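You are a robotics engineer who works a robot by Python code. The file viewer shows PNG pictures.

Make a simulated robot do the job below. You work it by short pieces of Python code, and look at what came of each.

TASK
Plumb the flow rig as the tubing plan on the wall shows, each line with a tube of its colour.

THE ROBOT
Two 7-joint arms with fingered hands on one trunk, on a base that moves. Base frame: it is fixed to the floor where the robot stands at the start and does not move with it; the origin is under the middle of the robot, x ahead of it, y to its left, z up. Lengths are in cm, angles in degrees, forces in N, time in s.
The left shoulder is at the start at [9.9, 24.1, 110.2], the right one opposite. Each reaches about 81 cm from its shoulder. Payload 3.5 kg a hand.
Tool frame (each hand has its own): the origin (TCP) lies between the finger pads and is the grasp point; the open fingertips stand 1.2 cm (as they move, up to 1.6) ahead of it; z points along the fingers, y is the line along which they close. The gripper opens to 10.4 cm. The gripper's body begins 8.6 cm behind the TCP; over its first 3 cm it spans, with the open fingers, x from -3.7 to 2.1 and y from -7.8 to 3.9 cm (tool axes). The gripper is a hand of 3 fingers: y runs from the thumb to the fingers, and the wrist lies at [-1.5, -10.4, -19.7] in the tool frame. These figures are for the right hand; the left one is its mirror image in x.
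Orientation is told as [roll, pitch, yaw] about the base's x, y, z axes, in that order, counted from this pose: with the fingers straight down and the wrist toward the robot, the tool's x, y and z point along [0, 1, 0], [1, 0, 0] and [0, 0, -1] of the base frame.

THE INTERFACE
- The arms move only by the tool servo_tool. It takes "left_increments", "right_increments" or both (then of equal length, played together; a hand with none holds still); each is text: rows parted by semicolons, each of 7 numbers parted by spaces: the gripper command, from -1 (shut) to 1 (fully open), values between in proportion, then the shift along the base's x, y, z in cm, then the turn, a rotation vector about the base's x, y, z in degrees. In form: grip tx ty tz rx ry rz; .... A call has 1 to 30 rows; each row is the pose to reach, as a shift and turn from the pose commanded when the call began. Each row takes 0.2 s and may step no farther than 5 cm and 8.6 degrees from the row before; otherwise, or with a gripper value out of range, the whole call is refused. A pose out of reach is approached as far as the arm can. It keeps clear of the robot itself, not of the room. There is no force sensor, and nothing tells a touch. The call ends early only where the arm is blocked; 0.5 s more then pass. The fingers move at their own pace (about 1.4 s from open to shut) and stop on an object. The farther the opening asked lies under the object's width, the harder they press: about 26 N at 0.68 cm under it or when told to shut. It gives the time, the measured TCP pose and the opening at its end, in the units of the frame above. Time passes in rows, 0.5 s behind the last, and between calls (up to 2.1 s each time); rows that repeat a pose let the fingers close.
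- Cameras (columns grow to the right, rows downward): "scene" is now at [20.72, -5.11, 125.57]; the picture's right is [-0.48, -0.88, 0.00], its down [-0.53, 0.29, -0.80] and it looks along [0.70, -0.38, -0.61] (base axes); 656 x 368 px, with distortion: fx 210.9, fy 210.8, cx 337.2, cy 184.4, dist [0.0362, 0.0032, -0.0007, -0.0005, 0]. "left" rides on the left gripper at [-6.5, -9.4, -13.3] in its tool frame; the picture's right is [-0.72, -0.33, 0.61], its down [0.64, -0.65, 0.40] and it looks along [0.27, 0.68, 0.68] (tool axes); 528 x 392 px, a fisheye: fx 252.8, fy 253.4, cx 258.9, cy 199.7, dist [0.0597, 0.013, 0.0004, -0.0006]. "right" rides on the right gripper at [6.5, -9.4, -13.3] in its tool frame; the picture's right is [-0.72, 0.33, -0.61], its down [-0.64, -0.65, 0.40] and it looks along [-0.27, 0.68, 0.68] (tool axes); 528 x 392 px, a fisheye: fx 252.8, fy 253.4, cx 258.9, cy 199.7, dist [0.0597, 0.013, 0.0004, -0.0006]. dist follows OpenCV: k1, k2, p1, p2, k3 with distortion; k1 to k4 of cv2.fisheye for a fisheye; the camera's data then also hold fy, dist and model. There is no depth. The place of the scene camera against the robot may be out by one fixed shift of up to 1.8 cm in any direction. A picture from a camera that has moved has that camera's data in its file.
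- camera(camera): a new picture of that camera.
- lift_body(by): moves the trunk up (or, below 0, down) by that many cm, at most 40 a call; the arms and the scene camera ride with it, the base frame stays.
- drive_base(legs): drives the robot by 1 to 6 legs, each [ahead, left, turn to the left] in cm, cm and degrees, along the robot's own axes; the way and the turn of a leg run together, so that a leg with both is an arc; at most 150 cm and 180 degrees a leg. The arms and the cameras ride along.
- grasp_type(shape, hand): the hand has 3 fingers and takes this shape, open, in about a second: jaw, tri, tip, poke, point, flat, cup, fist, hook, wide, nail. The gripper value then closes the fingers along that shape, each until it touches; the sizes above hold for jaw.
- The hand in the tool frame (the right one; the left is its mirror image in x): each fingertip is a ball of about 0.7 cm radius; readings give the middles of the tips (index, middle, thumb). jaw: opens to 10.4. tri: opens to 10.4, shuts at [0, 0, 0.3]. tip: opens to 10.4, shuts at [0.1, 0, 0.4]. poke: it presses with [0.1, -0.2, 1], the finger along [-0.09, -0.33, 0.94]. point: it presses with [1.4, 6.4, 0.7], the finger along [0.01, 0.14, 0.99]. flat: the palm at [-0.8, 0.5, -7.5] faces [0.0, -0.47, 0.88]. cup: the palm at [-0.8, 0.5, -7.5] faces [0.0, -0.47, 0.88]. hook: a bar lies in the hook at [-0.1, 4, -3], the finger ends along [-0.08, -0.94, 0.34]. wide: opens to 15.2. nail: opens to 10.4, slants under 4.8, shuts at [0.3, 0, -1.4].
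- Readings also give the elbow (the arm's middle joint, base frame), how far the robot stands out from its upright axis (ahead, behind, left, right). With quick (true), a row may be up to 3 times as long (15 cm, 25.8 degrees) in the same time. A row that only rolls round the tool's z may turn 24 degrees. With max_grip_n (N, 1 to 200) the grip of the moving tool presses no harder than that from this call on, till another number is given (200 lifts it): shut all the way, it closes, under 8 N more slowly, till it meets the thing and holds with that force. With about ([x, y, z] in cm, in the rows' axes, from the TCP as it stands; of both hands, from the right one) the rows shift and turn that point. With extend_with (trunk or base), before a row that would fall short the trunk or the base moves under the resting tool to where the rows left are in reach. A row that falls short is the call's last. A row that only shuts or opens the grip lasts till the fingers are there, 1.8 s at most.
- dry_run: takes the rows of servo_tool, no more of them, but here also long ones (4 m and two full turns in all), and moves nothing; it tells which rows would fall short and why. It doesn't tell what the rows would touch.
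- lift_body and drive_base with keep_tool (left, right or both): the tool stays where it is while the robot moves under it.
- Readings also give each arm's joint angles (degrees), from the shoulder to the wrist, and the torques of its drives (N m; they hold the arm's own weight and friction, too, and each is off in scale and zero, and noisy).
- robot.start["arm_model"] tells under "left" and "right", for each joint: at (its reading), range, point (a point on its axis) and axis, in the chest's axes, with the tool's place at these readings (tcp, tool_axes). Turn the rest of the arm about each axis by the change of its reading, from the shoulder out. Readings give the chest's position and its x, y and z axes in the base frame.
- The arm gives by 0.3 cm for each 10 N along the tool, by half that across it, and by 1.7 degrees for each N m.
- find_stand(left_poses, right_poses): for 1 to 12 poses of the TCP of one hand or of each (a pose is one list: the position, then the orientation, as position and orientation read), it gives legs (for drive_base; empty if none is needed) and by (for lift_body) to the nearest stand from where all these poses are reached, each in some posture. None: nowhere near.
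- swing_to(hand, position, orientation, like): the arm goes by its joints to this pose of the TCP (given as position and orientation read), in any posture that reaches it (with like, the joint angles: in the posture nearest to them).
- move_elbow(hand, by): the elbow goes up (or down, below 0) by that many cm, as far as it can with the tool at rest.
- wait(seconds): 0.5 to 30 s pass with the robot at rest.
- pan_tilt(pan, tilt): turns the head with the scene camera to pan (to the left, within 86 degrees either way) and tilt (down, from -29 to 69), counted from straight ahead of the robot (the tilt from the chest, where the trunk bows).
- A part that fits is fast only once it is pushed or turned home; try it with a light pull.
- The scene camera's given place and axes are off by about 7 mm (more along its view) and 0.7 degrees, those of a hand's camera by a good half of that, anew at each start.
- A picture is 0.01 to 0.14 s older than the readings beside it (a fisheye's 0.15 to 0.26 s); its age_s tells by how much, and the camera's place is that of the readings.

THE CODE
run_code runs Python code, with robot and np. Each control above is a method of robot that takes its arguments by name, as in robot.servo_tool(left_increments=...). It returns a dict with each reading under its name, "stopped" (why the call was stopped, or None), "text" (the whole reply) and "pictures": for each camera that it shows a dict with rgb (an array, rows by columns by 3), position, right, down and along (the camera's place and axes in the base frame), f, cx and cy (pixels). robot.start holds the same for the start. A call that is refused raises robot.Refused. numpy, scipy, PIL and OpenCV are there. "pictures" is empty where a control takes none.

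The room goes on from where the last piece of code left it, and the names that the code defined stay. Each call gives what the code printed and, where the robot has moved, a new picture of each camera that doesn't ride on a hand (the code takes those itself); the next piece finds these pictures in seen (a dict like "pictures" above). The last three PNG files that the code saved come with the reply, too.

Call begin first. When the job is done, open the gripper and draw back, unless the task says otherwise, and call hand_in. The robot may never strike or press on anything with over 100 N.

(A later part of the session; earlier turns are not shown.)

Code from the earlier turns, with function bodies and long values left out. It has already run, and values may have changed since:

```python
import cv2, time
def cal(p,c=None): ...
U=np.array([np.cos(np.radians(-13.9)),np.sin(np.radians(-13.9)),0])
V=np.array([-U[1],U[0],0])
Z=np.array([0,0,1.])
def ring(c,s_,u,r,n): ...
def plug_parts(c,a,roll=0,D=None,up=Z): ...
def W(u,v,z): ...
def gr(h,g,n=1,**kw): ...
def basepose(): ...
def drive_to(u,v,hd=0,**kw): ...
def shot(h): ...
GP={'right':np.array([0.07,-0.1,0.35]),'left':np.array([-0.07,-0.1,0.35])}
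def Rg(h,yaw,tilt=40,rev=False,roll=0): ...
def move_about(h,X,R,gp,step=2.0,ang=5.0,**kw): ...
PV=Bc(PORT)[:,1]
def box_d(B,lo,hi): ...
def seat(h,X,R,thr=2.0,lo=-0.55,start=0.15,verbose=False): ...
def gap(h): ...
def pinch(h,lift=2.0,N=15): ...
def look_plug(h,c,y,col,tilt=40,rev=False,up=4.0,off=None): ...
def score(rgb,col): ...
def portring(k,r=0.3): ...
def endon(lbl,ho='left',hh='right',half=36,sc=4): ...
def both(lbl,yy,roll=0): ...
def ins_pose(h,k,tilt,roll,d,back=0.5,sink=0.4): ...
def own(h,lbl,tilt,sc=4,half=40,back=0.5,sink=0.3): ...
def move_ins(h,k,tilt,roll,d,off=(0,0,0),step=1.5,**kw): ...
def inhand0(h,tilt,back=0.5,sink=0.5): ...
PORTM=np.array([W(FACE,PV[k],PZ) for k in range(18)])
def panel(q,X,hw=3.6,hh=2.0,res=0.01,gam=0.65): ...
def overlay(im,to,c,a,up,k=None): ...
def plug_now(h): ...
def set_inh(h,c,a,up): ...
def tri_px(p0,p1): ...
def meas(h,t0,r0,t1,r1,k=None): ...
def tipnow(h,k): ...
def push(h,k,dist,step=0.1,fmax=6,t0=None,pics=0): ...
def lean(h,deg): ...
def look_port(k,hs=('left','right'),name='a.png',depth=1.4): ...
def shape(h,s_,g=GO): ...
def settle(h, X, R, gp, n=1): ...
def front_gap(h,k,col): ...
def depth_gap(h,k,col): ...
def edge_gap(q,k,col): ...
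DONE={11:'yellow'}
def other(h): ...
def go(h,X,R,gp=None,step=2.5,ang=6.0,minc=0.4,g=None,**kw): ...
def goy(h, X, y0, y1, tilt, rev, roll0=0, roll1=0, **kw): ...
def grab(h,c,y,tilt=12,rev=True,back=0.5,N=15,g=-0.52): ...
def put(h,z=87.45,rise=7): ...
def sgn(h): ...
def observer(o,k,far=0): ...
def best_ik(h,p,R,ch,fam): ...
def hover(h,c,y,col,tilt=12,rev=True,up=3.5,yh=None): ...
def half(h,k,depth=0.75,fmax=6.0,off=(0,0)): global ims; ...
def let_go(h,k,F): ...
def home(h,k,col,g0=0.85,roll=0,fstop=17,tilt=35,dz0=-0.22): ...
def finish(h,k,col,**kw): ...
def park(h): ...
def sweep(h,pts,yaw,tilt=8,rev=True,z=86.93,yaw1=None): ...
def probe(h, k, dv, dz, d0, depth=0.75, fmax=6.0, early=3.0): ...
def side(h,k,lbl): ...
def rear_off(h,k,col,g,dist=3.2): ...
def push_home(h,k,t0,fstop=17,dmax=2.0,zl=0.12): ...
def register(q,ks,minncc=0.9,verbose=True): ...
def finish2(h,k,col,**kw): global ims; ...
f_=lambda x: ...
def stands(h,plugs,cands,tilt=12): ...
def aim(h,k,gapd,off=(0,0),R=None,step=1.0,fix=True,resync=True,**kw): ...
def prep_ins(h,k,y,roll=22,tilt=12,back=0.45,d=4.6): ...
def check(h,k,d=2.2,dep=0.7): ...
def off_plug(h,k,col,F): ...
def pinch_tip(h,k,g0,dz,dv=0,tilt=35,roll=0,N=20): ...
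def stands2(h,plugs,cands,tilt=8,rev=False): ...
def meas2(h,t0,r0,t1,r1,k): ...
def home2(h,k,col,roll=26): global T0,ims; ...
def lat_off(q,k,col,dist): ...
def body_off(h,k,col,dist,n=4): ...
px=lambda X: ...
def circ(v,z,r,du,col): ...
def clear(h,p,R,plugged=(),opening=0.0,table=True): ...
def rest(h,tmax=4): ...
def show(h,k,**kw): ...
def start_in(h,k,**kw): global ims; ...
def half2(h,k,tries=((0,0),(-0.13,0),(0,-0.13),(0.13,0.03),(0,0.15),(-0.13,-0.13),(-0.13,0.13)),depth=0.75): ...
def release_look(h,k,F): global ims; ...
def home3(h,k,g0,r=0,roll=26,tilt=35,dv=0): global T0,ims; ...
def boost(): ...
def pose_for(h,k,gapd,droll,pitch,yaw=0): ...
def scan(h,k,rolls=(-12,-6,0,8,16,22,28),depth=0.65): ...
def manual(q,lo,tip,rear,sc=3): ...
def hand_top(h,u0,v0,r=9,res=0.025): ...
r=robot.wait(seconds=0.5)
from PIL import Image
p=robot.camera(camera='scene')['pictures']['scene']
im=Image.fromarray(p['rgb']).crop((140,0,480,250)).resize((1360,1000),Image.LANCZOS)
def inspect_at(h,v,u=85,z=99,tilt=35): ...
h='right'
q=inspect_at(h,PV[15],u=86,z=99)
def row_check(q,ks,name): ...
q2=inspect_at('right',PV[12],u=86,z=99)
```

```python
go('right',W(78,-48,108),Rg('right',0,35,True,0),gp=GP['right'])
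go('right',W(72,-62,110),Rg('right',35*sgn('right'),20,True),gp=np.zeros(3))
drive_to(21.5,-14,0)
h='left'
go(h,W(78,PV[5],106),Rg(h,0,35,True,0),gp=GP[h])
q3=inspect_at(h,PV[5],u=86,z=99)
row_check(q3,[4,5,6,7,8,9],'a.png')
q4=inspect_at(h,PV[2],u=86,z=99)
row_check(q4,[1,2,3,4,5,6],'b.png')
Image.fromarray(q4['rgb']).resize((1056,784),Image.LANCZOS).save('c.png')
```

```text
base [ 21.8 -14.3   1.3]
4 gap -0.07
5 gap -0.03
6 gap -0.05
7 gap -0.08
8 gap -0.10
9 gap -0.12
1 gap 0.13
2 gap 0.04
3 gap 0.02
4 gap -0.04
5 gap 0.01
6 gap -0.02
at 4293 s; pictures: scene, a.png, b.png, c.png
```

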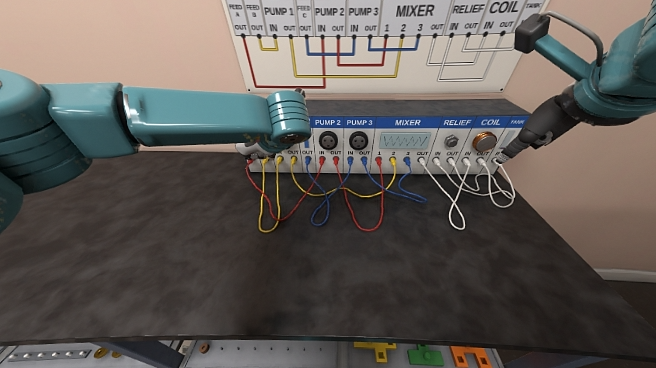

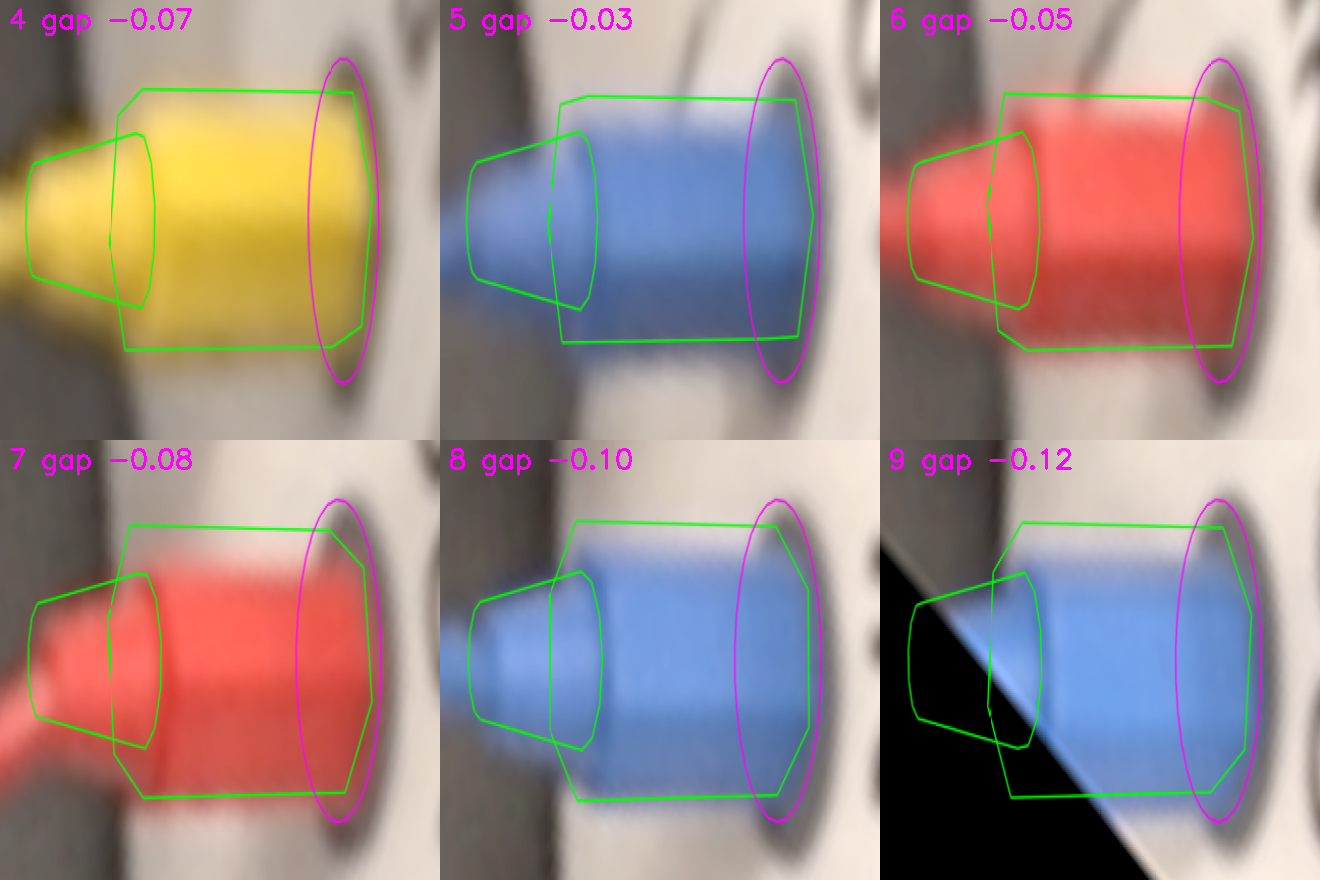

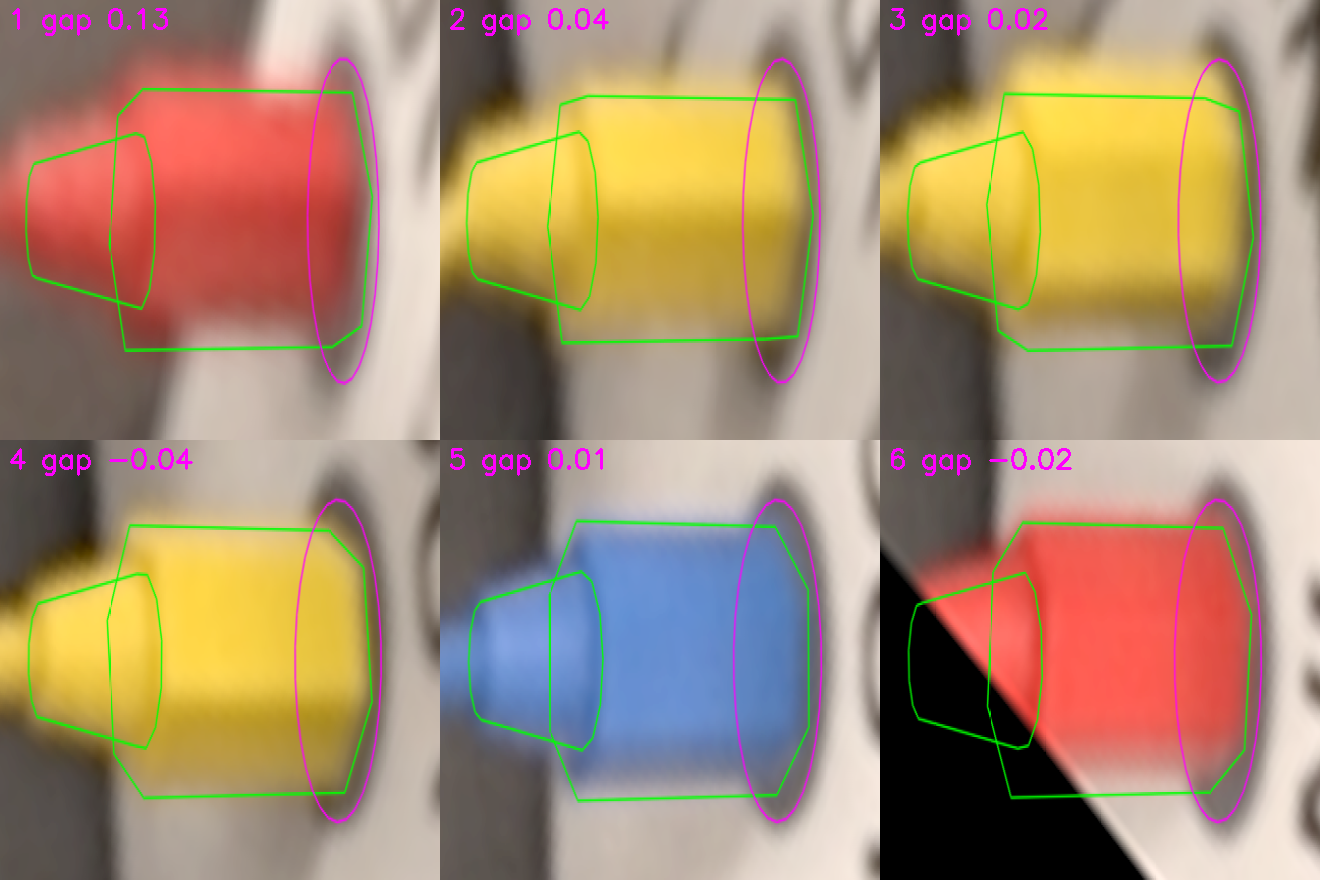

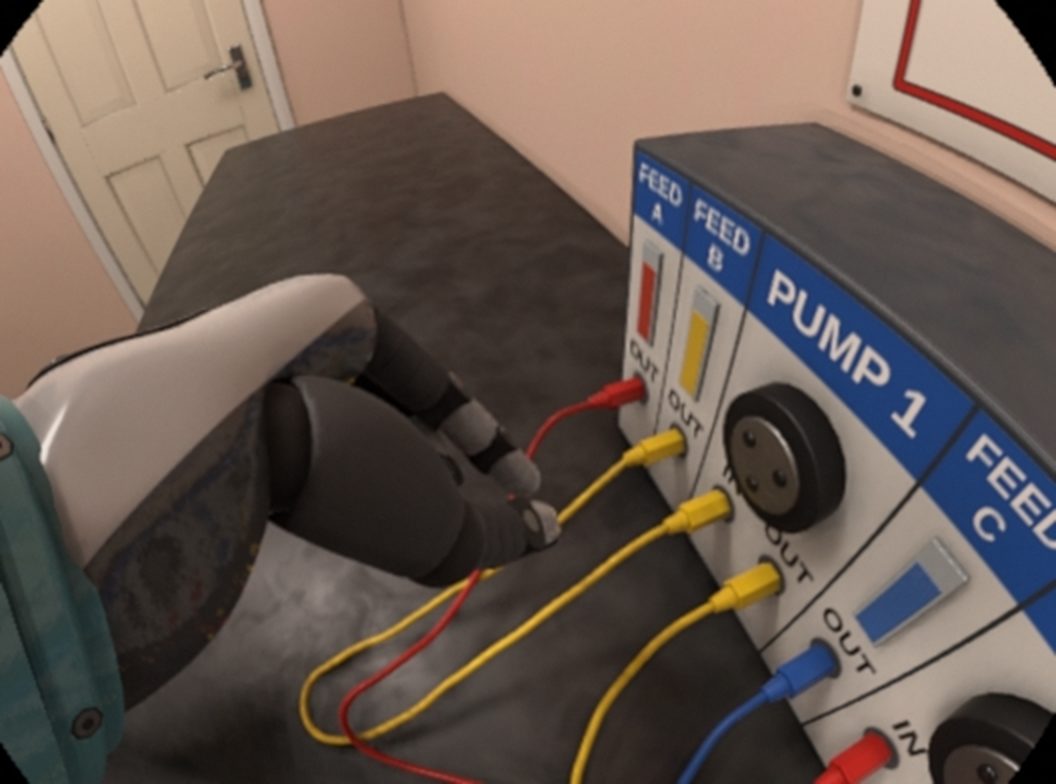

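```python
h='left'
drive_to(21.5,0,0) if False else None
go(h,W(80,PV[2],104),Rg(h,0,35,True,0),gp=GP[h])
drive_to(21.8,0,0)
go(h,W(82,PV[0]+5,102),Rg(h,0,35,True,0),gp=GP[h])
q5=inspect_at(h,PV[0]+5,u=88.5,z=97.5)
row_check(q5,[1,2,3],'a.png')
Image.fromarray(q5['rgb']).resize((1320,980),Image.LANCZOS).save('c.png')
```

```text
base [21.6 -0.   1. ]
1 gap -0.15
2 gap -0.24
3 gap 1.99
at 4299 s; pictures: scene, a.png, c.png
```

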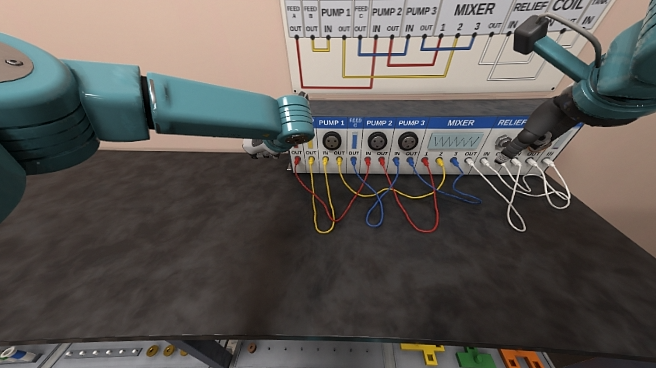

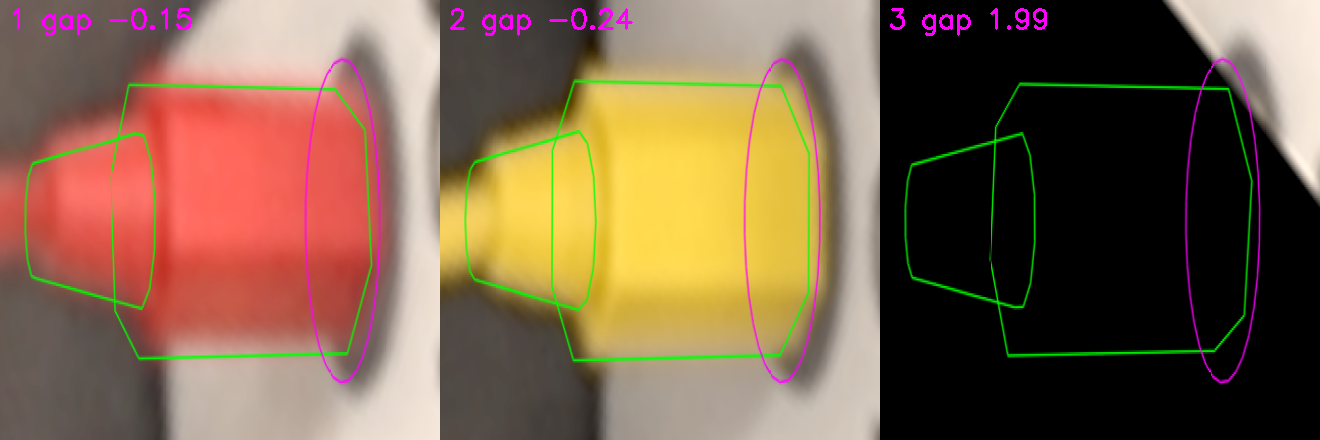

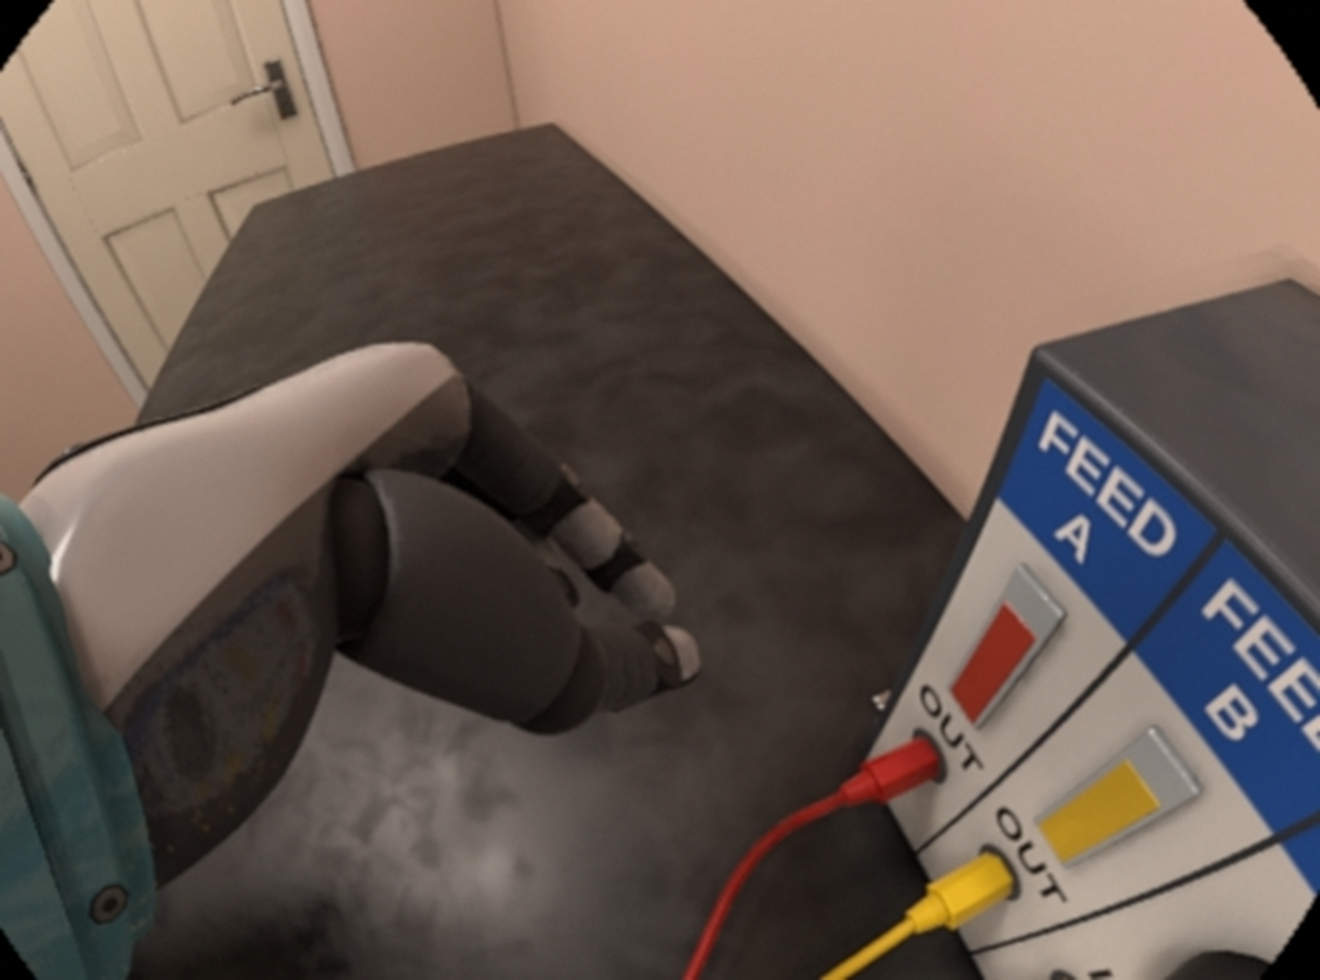

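```python
h='left'
go(h,W(80,PV[0]+5,106),Rg(h,0,35,True,0),gp=GP[h])
go('left',W(70,26,112),Rg('left',-35,20,True),gp=np.zeros(3))
gr('left',1,max_grip_n=200); gr('right',1,max_grip_n=200)
drive_to(8,-20,0)
r=robot.pan_tilt(pan=0,tilt=22)
print(r['text'])
p=robot.camera(camera='scene')['pictures']['scene']
Image.fromarray(p['rgb']).crop((200,20,490,290)).resize((1160,1080),Image.LANCZOS).save('s.png')
```

```text
base [  8.1 -20.    1. ]
t: 4316.0
left_position: [56.21, -7.82, 112.14]
left_orientation: [-20.1, 0.0, 41.4]
left_width: 9.8
left_shape: tip
left_fingertips: [[-0.04, 5.74, 0.13], [0.98, -0.44, -4.7], [0.0, -5.98, 0.17]]
left_joint angles: [146.2, 52.7, -107.6, 124.3, -98.3, 95.9, -54.3]
left_joint torques: [8.74, -3.16, 4.7, -3.47, -0.56, 0.04, 0.08]
left_elbow: [36.04, 18.7, 127.81]
right_position: [44.28, -59.87, 109.97]
right_orientation: [19.7, -0.1, -68.9]
right_width: 9.87
right_shape: tip
right_fingertips: [[0.03, 5.97, 0.22], [-0.91, -0.42, -4.66], [-0.03, -5.99, 0.33]]
right_joint angles: [152.0, 56.4, -118.3, 127.2, -100.4, 91.7, -53.7]
right_joint torques: [9.15, -4.07, 4.95, -2.61, -0.67, -0.06, 0.08]
right_elbow: [13.47, -73.02, 127.28]
trunk travel left (down, up): [-23.6, 51.8]
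robot x, y, heading: [3.06, -21.35, -12.9]
stands out: [53.7, 24.0, 53.2, 54.8]
chest position: [9.45, -22.99, 114.2]
chest axes: [[0.9589, -0.2156, -0.1847], [0.2194, 0.9756, 0.0], [0.1802, -0.0405, 0.9828]]
head pan, tilt: [0.0, 22.0]
at 4316 s; pictures: scene, s.png
```

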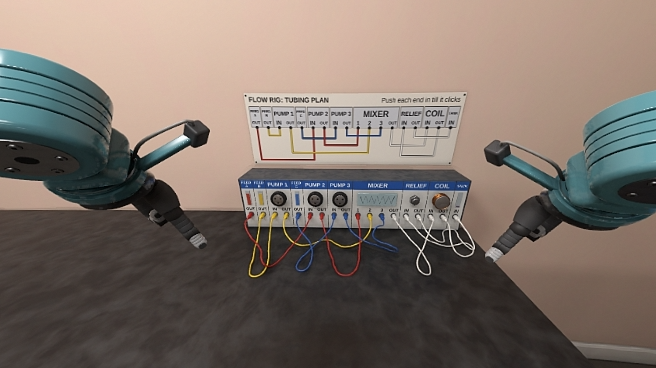

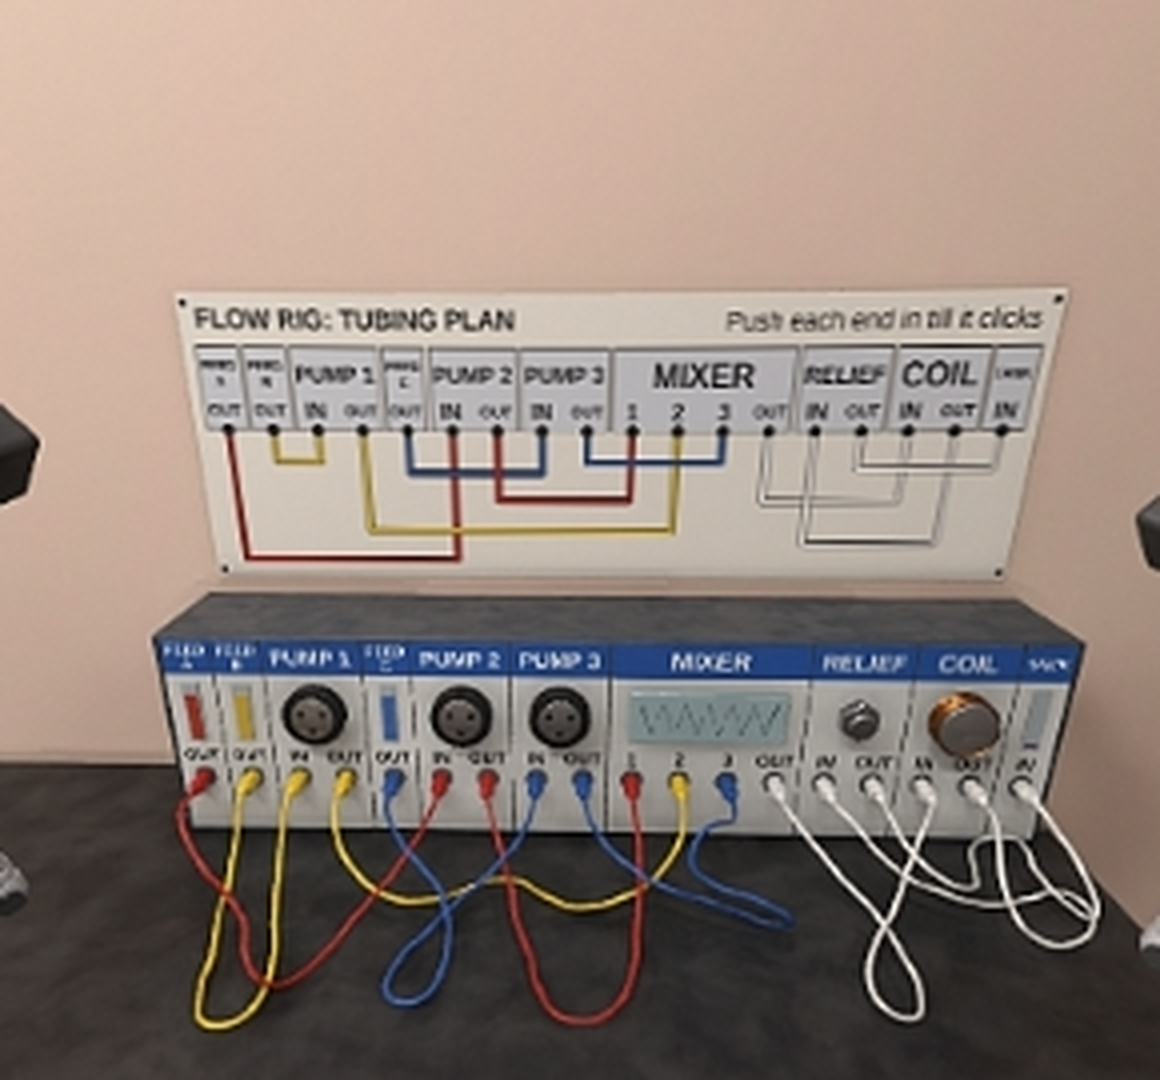

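Request:
hand_in()

```text
Handed in.
```

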